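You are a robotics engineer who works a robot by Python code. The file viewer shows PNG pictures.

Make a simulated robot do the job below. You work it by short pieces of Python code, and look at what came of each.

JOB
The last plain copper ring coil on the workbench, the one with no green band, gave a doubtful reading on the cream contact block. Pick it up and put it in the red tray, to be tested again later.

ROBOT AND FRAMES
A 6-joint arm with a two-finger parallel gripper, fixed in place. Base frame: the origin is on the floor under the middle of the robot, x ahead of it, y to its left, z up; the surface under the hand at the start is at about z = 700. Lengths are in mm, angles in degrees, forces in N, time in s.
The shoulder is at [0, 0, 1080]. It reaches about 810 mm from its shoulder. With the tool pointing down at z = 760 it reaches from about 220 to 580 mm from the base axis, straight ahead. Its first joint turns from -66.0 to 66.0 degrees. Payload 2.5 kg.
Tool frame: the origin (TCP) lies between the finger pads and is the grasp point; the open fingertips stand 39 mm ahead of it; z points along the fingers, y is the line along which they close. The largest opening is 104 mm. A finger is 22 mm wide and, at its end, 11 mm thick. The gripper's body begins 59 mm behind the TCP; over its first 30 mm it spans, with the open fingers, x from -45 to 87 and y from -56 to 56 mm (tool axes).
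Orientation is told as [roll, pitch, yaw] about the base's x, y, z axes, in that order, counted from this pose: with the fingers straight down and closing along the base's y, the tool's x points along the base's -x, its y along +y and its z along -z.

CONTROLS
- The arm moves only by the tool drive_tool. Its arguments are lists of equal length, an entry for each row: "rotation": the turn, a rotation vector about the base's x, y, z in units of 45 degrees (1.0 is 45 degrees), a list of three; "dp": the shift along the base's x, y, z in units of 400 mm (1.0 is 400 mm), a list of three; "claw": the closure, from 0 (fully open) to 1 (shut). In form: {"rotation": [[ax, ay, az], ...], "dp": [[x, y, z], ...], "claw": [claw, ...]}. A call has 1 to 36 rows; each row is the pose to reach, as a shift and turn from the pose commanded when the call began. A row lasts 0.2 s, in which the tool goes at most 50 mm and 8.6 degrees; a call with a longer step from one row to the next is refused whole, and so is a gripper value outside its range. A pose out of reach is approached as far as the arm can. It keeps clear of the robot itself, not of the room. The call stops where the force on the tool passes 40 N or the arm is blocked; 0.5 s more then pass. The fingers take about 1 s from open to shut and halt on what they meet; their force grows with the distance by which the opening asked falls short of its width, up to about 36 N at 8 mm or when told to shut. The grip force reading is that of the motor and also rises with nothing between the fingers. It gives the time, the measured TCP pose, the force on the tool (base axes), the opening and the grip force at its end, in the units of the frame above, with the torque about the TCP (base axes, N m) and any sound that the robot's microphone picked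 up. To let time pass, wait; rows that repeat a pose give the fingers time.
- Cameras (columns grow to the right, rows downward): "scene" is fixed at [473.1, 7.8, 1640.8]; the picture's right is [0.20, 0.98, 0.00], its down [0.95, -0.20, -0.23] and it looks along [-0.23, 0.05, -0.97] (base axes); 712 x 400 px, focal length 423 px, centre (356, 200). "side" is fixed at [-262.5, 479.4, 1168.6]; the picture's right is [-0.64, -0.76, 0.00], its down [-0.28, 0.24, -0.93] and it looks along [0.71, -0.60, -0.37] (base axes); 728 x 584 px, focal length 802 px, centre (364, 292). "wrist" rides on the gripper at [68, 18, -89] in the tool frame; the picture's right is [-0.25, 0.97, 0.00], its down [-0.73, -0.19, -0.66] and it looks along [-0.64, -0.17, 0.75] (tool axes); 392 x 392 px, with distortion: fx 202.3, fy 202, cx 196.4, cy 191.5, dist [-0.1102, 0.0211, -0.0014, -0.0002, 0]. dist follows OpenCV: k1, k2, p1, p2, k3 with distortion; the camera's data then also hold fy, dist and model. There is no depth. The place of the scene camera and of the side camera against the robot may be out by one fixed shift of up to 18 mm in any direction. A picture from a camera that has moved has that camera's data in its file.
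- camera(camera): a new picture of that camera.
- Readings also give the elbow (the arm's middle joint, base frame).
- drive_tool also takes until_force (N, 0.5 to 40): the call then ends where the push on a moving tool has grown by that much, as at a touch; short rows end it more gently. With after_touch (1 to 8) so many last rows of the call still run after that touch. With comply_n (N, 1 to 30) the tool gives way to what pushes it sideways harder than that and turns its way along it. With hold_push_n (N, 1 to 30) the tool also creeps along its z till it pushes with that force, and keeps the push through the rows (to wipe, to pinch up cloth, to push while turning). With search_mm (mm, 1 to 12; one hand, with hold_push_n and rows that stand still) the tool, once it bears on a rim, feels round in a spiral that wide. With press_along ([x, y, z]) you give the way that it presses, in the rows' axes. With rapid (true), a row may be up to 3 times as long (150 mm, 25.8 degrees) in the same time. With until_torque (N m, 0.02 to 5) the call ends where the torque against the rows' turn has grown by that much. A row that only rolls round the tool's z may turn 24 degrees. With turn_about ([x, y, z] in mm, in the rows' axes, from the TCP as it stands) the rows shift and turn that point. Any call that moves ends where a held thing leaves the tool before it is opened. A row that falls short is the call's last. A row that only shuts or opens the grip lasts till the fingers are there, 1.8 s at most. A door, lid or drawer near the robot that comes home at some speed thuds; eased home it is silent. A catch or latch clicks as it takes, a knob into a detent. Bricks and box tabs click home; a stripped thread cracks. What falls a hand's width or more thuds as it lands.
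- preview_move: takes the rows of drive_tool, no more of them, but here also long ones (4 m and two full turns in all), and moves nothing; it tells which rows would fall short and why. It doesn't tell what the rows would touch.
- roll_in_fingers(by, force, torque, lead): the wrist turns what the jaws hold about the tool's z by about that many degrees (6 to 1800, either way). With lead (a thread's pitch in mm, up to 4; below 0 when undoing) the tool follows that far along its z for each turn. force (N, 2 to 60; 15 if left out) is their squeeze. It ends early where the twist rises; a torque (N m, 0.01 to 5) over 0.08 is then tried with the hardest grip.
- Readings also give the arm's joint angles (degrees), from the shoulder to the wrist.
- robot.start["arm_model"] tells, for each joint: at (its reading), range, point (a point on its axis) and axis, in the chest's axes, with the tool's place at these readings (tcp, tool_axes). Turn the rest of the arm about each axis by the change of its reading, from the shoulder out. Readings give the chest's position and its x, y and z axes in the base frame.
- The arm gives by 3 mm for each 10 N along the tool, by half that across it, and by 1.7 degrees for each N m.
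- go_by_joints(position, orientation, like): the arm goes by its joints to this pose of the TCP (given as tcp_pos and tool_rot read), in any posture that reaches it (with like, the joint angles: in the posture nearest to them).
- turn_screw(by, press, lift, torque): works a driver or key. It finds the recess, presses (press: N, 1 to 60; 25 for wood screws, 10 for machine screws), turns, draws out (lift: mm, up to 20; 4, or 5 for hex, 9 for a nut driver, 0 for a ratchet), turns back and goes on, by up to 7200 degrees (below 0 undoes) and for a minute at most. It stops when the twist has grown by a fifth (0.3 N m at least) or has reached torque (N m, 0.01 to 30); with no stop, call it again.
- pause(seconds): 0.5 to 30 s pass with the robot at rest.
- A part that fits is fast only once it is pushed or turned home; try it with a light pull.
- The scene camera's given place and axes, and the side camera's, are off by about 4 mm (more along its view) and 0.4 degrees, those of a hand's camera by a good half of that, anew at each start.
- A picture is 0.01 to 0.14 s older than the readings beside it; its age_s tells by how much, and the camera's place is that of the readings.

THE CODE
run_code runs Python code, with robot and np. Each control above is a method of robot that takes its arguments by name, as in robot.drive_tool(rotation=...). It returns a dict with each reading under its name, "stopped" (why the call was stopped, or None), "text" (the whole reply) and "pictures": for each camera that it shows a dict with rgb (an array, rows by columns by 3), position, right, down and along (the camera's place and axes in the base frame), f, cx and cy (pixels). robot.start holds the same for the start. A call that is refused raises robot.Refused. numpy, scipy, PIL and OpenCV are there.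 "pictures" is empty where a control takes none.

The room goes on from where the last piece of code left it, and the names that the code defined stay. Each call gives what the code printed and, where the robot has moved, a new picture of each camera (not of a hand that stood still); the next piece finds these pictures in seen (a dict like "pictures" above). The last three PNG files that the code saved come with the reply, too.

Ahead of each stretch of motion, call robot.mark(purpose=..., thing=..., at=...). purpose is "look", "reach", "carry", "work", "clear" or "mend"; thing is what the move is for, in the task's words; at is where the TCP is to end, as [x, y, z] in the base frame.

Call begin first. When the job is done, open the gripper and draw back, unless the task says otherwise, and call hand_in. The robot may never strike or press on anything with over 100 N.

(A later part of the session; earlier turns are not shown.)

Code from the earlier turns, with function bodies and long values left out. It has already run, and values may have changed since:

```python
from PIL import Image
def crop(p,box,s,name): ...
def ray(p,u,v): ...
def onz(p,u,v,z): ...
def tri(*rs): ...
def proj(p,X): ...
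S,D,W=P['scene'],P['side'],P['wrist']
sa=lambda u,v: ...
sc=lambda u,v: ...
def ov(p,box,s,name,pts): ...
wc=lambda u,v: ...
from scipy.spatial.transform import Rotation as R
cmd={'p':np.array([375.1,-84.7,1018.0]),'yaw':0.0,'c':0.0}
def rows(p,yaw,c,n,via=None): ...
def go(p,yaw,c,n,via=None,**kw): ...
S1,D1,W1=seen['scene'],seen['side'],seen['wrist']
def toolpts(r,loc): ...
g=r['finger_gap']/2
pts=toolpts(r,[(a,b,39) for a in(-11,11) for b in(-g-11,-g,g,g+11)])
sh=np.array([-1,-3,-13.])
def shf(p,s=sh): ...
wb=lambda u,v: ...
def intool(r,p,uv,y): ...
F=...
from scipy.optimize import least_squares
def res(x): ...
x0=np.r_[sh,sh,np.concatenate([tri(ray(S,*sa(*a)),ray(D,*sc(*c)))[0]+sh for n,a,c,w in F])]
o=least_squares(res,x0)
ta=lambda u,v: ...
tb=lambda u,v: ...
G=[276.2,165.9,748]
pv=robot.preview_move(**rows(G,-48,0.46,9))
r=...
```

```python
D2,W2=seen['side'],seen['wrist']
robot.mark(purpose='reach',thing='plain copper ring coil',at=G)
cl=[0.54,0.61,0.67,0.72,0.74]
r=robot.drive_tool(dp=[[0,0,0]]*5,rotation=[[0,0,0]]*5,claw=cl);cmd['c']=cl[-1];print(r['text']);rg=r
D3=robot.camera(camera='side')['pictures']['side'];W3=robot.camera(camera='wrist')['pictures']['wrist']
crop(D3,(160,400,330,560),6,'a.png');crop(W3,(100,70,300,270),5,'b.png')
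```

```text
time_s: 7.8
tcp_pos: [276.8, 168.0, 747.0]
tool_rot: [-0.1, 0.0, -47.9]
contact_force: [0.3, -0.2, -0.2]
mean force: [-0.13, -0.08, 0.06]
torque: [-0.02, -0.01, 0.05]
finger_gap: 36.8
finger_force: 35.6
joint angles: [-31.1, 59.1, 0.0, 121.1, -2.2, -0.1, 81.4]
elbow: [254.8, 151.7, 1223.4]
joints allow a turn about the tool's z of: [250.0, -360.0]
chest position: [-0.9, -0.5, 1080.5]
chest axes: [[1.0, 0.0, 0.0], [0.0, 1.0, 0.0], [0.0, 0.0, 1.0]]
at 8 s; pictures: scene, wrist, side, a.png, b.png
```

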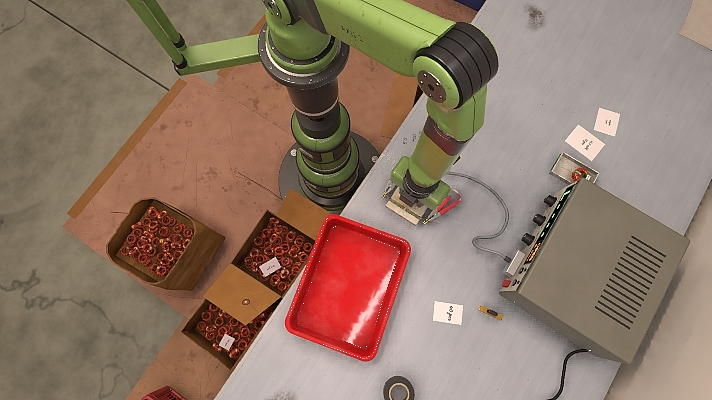

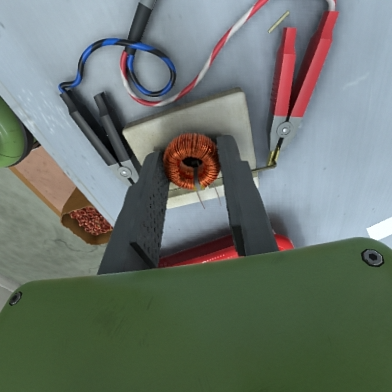

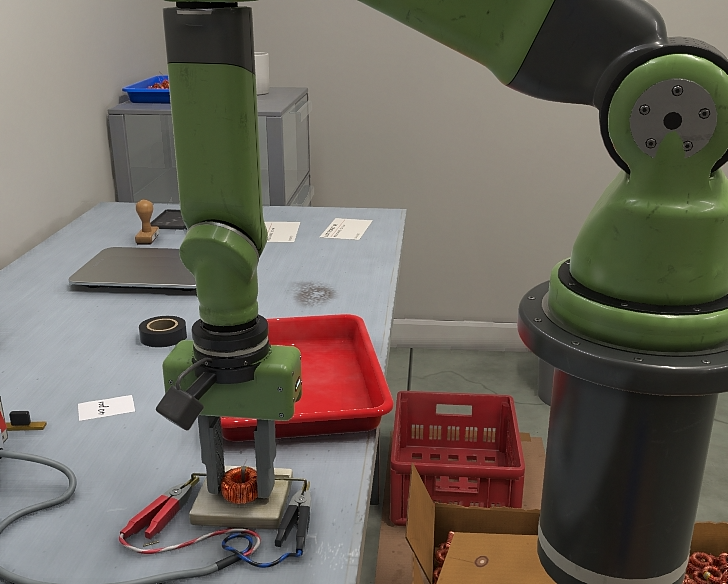

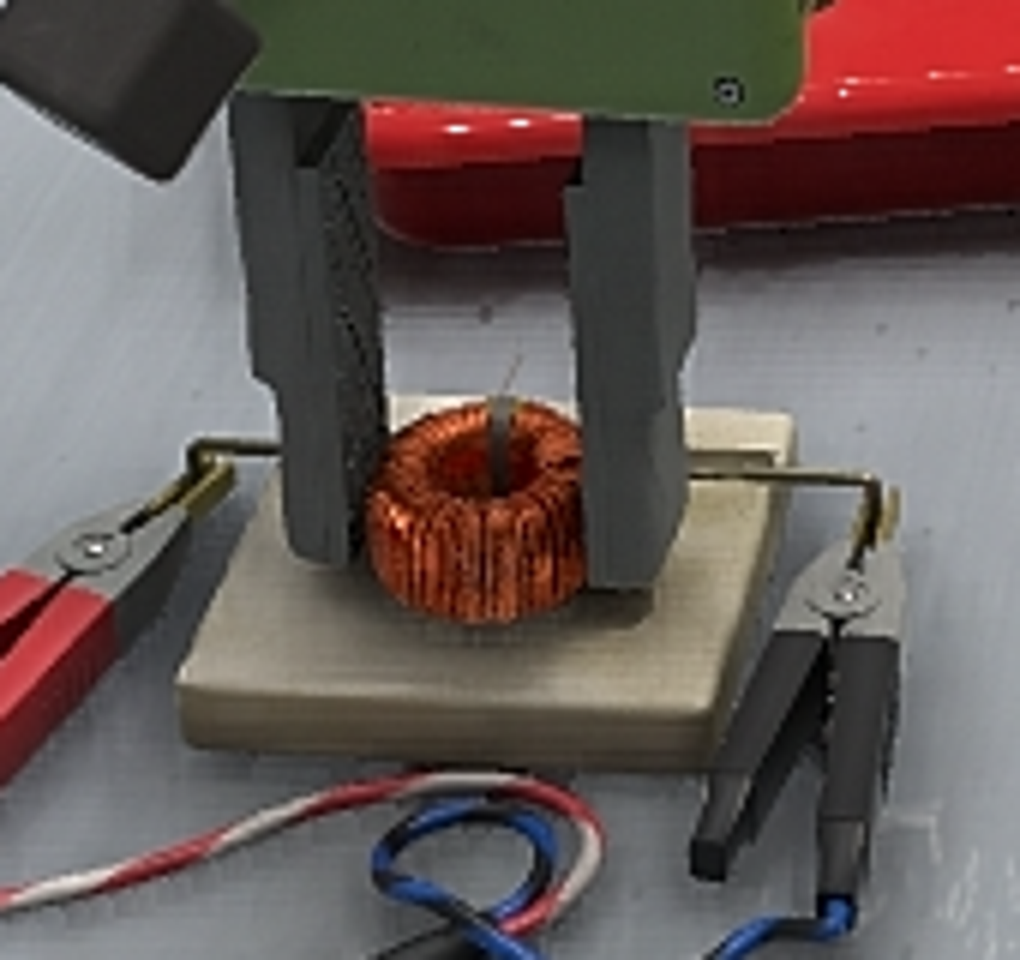

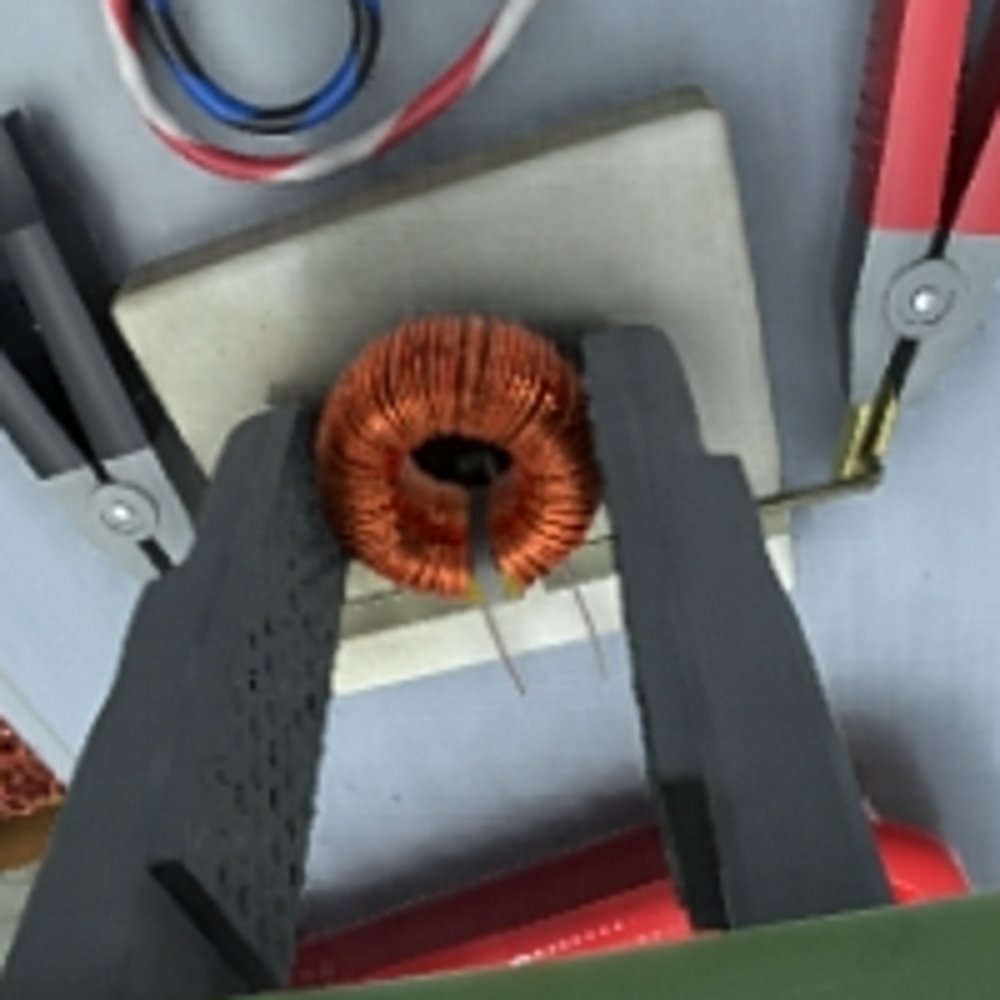

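```python
T=[430,-4,750];via=[[276.2,165.9,880],[430,-4,880]]
pv=robot.preview_move(**rows(T,-48,0.74,18,via));print(pv['text'])
if 'every row is in reach' in pv['text']:
    robot.mark(purpose='carry',thing='plain copper ring coil to the red tray',at=[430,-4,735])
    r=go(T,-48,0.74,18,via)
```

```text
every row is in reach
time_s: 10.4
tcp_pos: [393.4, 34.5, 833.6]
tool_rot: [-0.2, 0.2, -48.0]
contact_force: [0.5, 1.0, 0.6]
torque: [-0.01, 0.06, 0.02]
finger_gap: 25.2
finger_force: 0.1
joint angles: [-4.9, 48.4, 0.0, 108.6, -6.6, 27.0, 45.8]
elbow: [263.9, 22.4, 1281.9]
joints allow a turn about the tool's z of: [120.0, -220.0]
chest position: [-0.9, -0.5, 1080.5]
chest axes: [[1.0, 0.0, 0.0], [0.0, 1.0, 0.0], [0.0, 0.0, 1.0]]
heard: thud
stopped in row 12: the held thing left the tool; the commanded pose is now the measured one
at 10 s; pictures: scene, wrist, side
```

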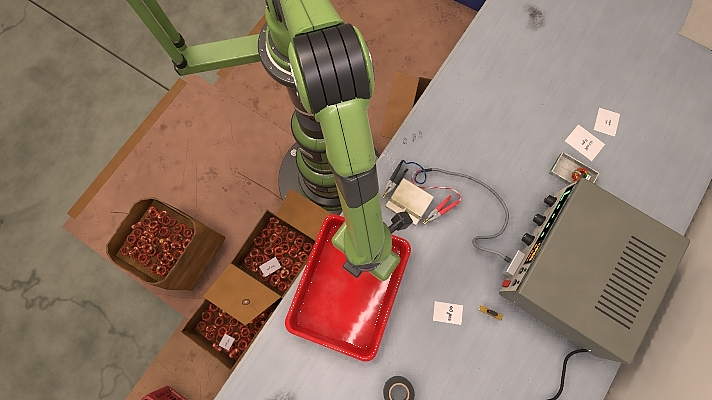

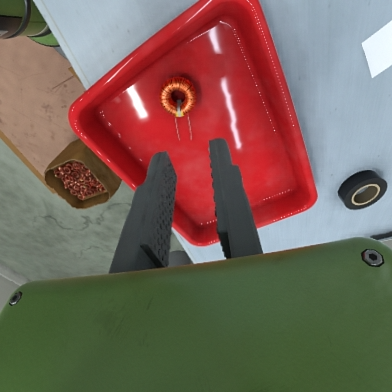

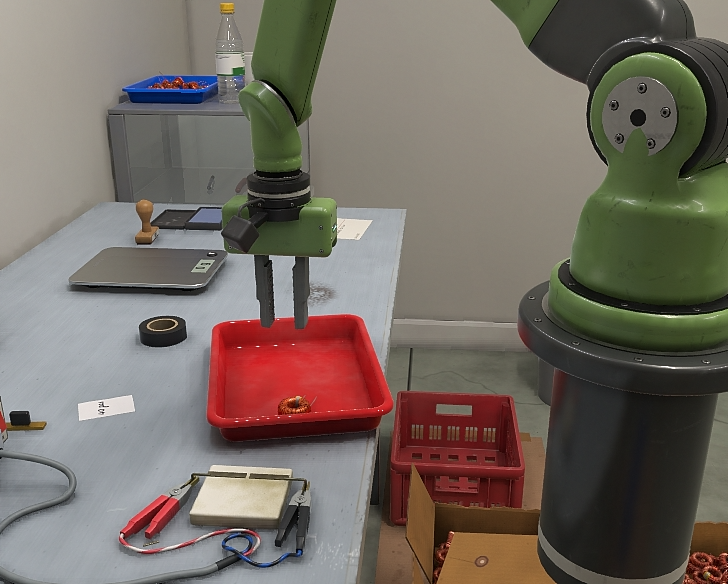

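```python
cmd.update(p=np.array(r['tcp_pos']),yaw=-48)
S4,D4,W4=seen['scene'],seen['side'],seen['wrist']
crop(W4,(120,45,240,165),8,'a.png');crop(D4,(190,295,410,455),5,'b.png')
print(tri(ray(shf(D4),294,403),ray(W4,178,97)))
Wn=robot.camera(camera='wrist')['pictures']['wrist']
print(np.abs(Wn['rgb'][70:145,155:200].astype(int)-W4['rgb'][70:145,155:200]).mean())
df=np.clip(np.abs(D4['rgb'].astype(int)-D['rgb'])*3,0,255).astype(np.uint8);Image.fromarray(df).save('c.png')
```

```text
(array([369.8,  41.3, 724.6]), [0.1, 0.1])
1.9422222222222223
at 10 s; pictures: a.png, b.png, c.png
```

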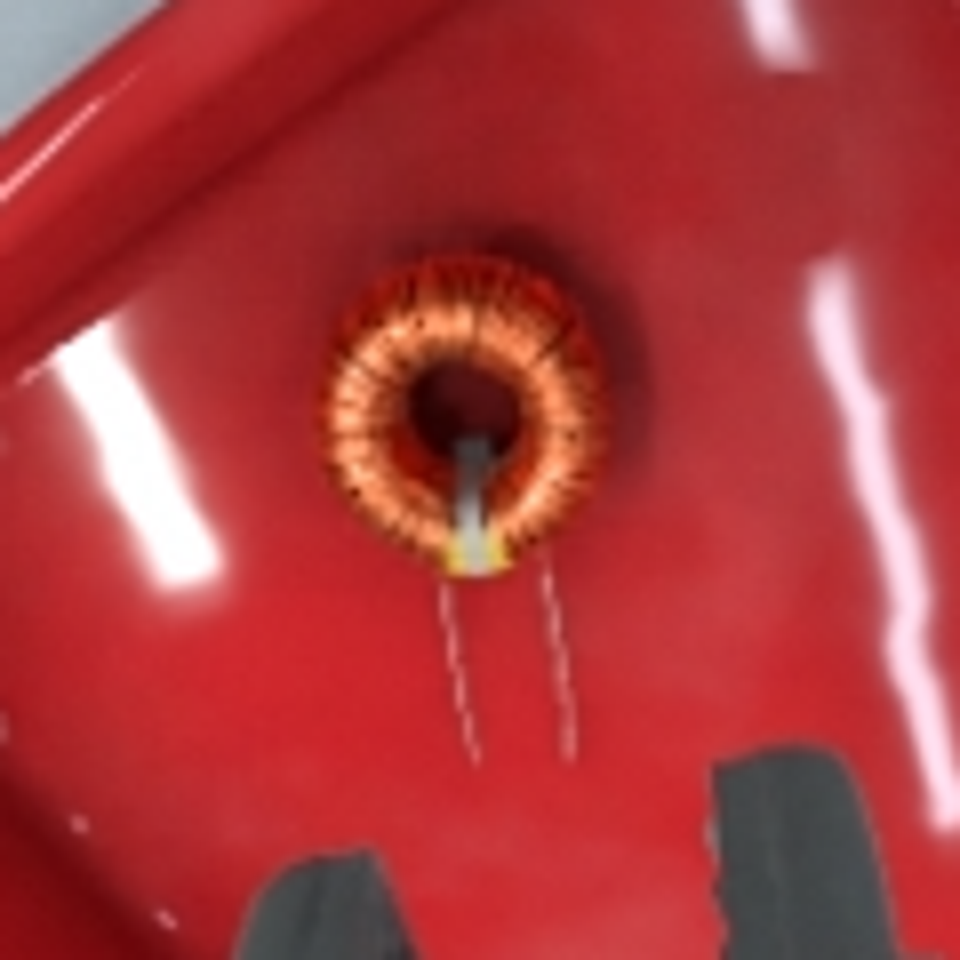

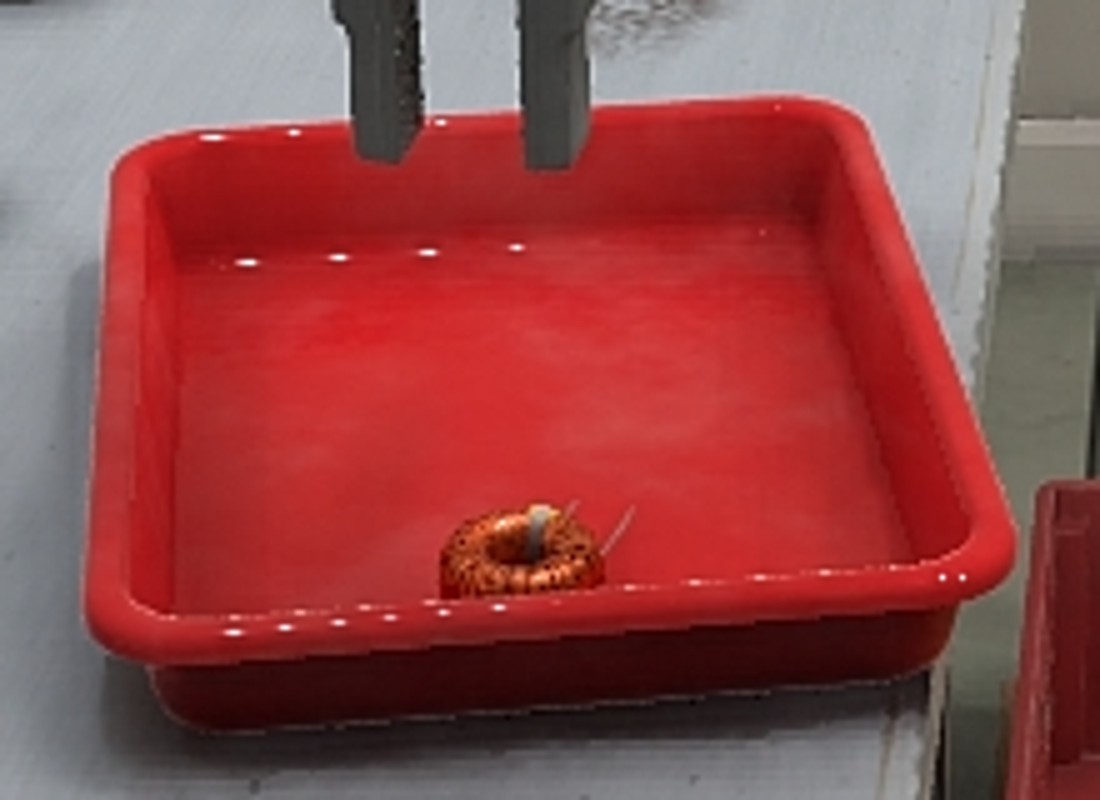

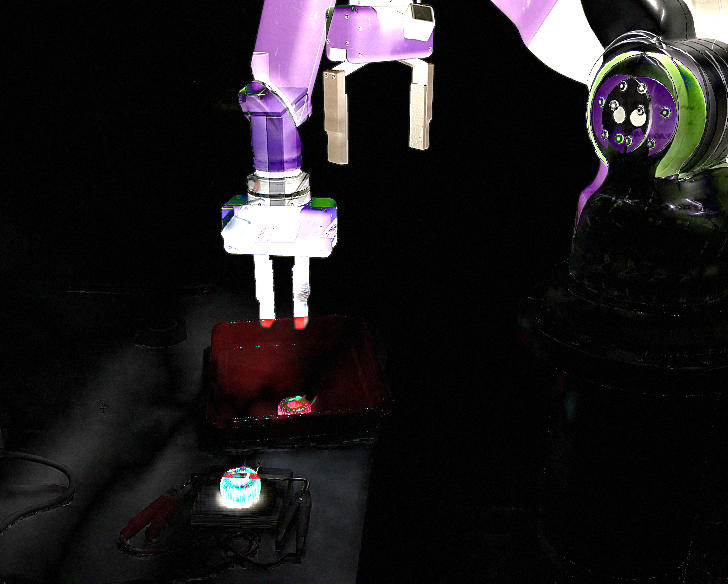

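```python
T=[388,0,950]
robot.mark(purpose='clear',thing='plain copper ring coil in the red tray',at=T)
r=go(T,-48,0.0,8)
```

```text
time_s: 12.7
tcp_pos: [388.6, 0.1, 948.9]
tool_rot: [0.0, 0.3, -48.0]
contact_force: [0.9, -0.1, -1.1]
torque: [-0.02, 0.0, -0.01]
finger_gap: 103.6
finger_force: 0.1
joint angles: [0.2, 31.3, 0.0, 108.9, -11.7, 46.5, 35.4]
elbow: [193.1, -2.9, 1348.3]
joints allow a turn about the tool's z of: [130.0, -200.0]
chest position: [-0.9, -0.5, 1080.5]
chest axes: [[1.0, 0.0, 0.0], [0.0, 1.0, 0.0], [0.0, 0.0, 1.0]]
at 13 s; pictures: scene, wrist, side
```

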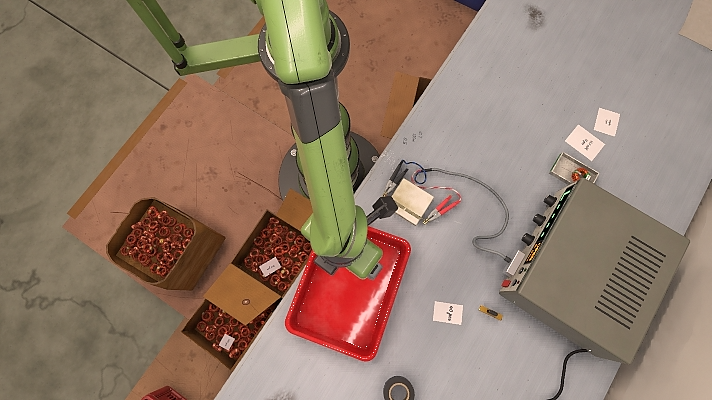

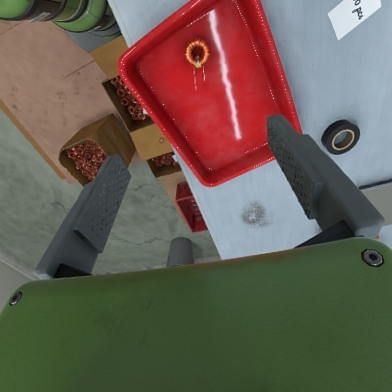

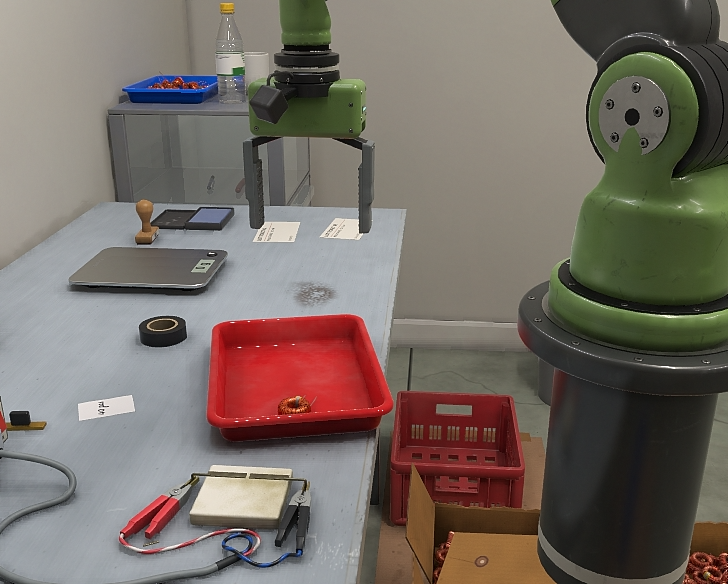

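Request:
hand_in()

```text
Handed in.
```

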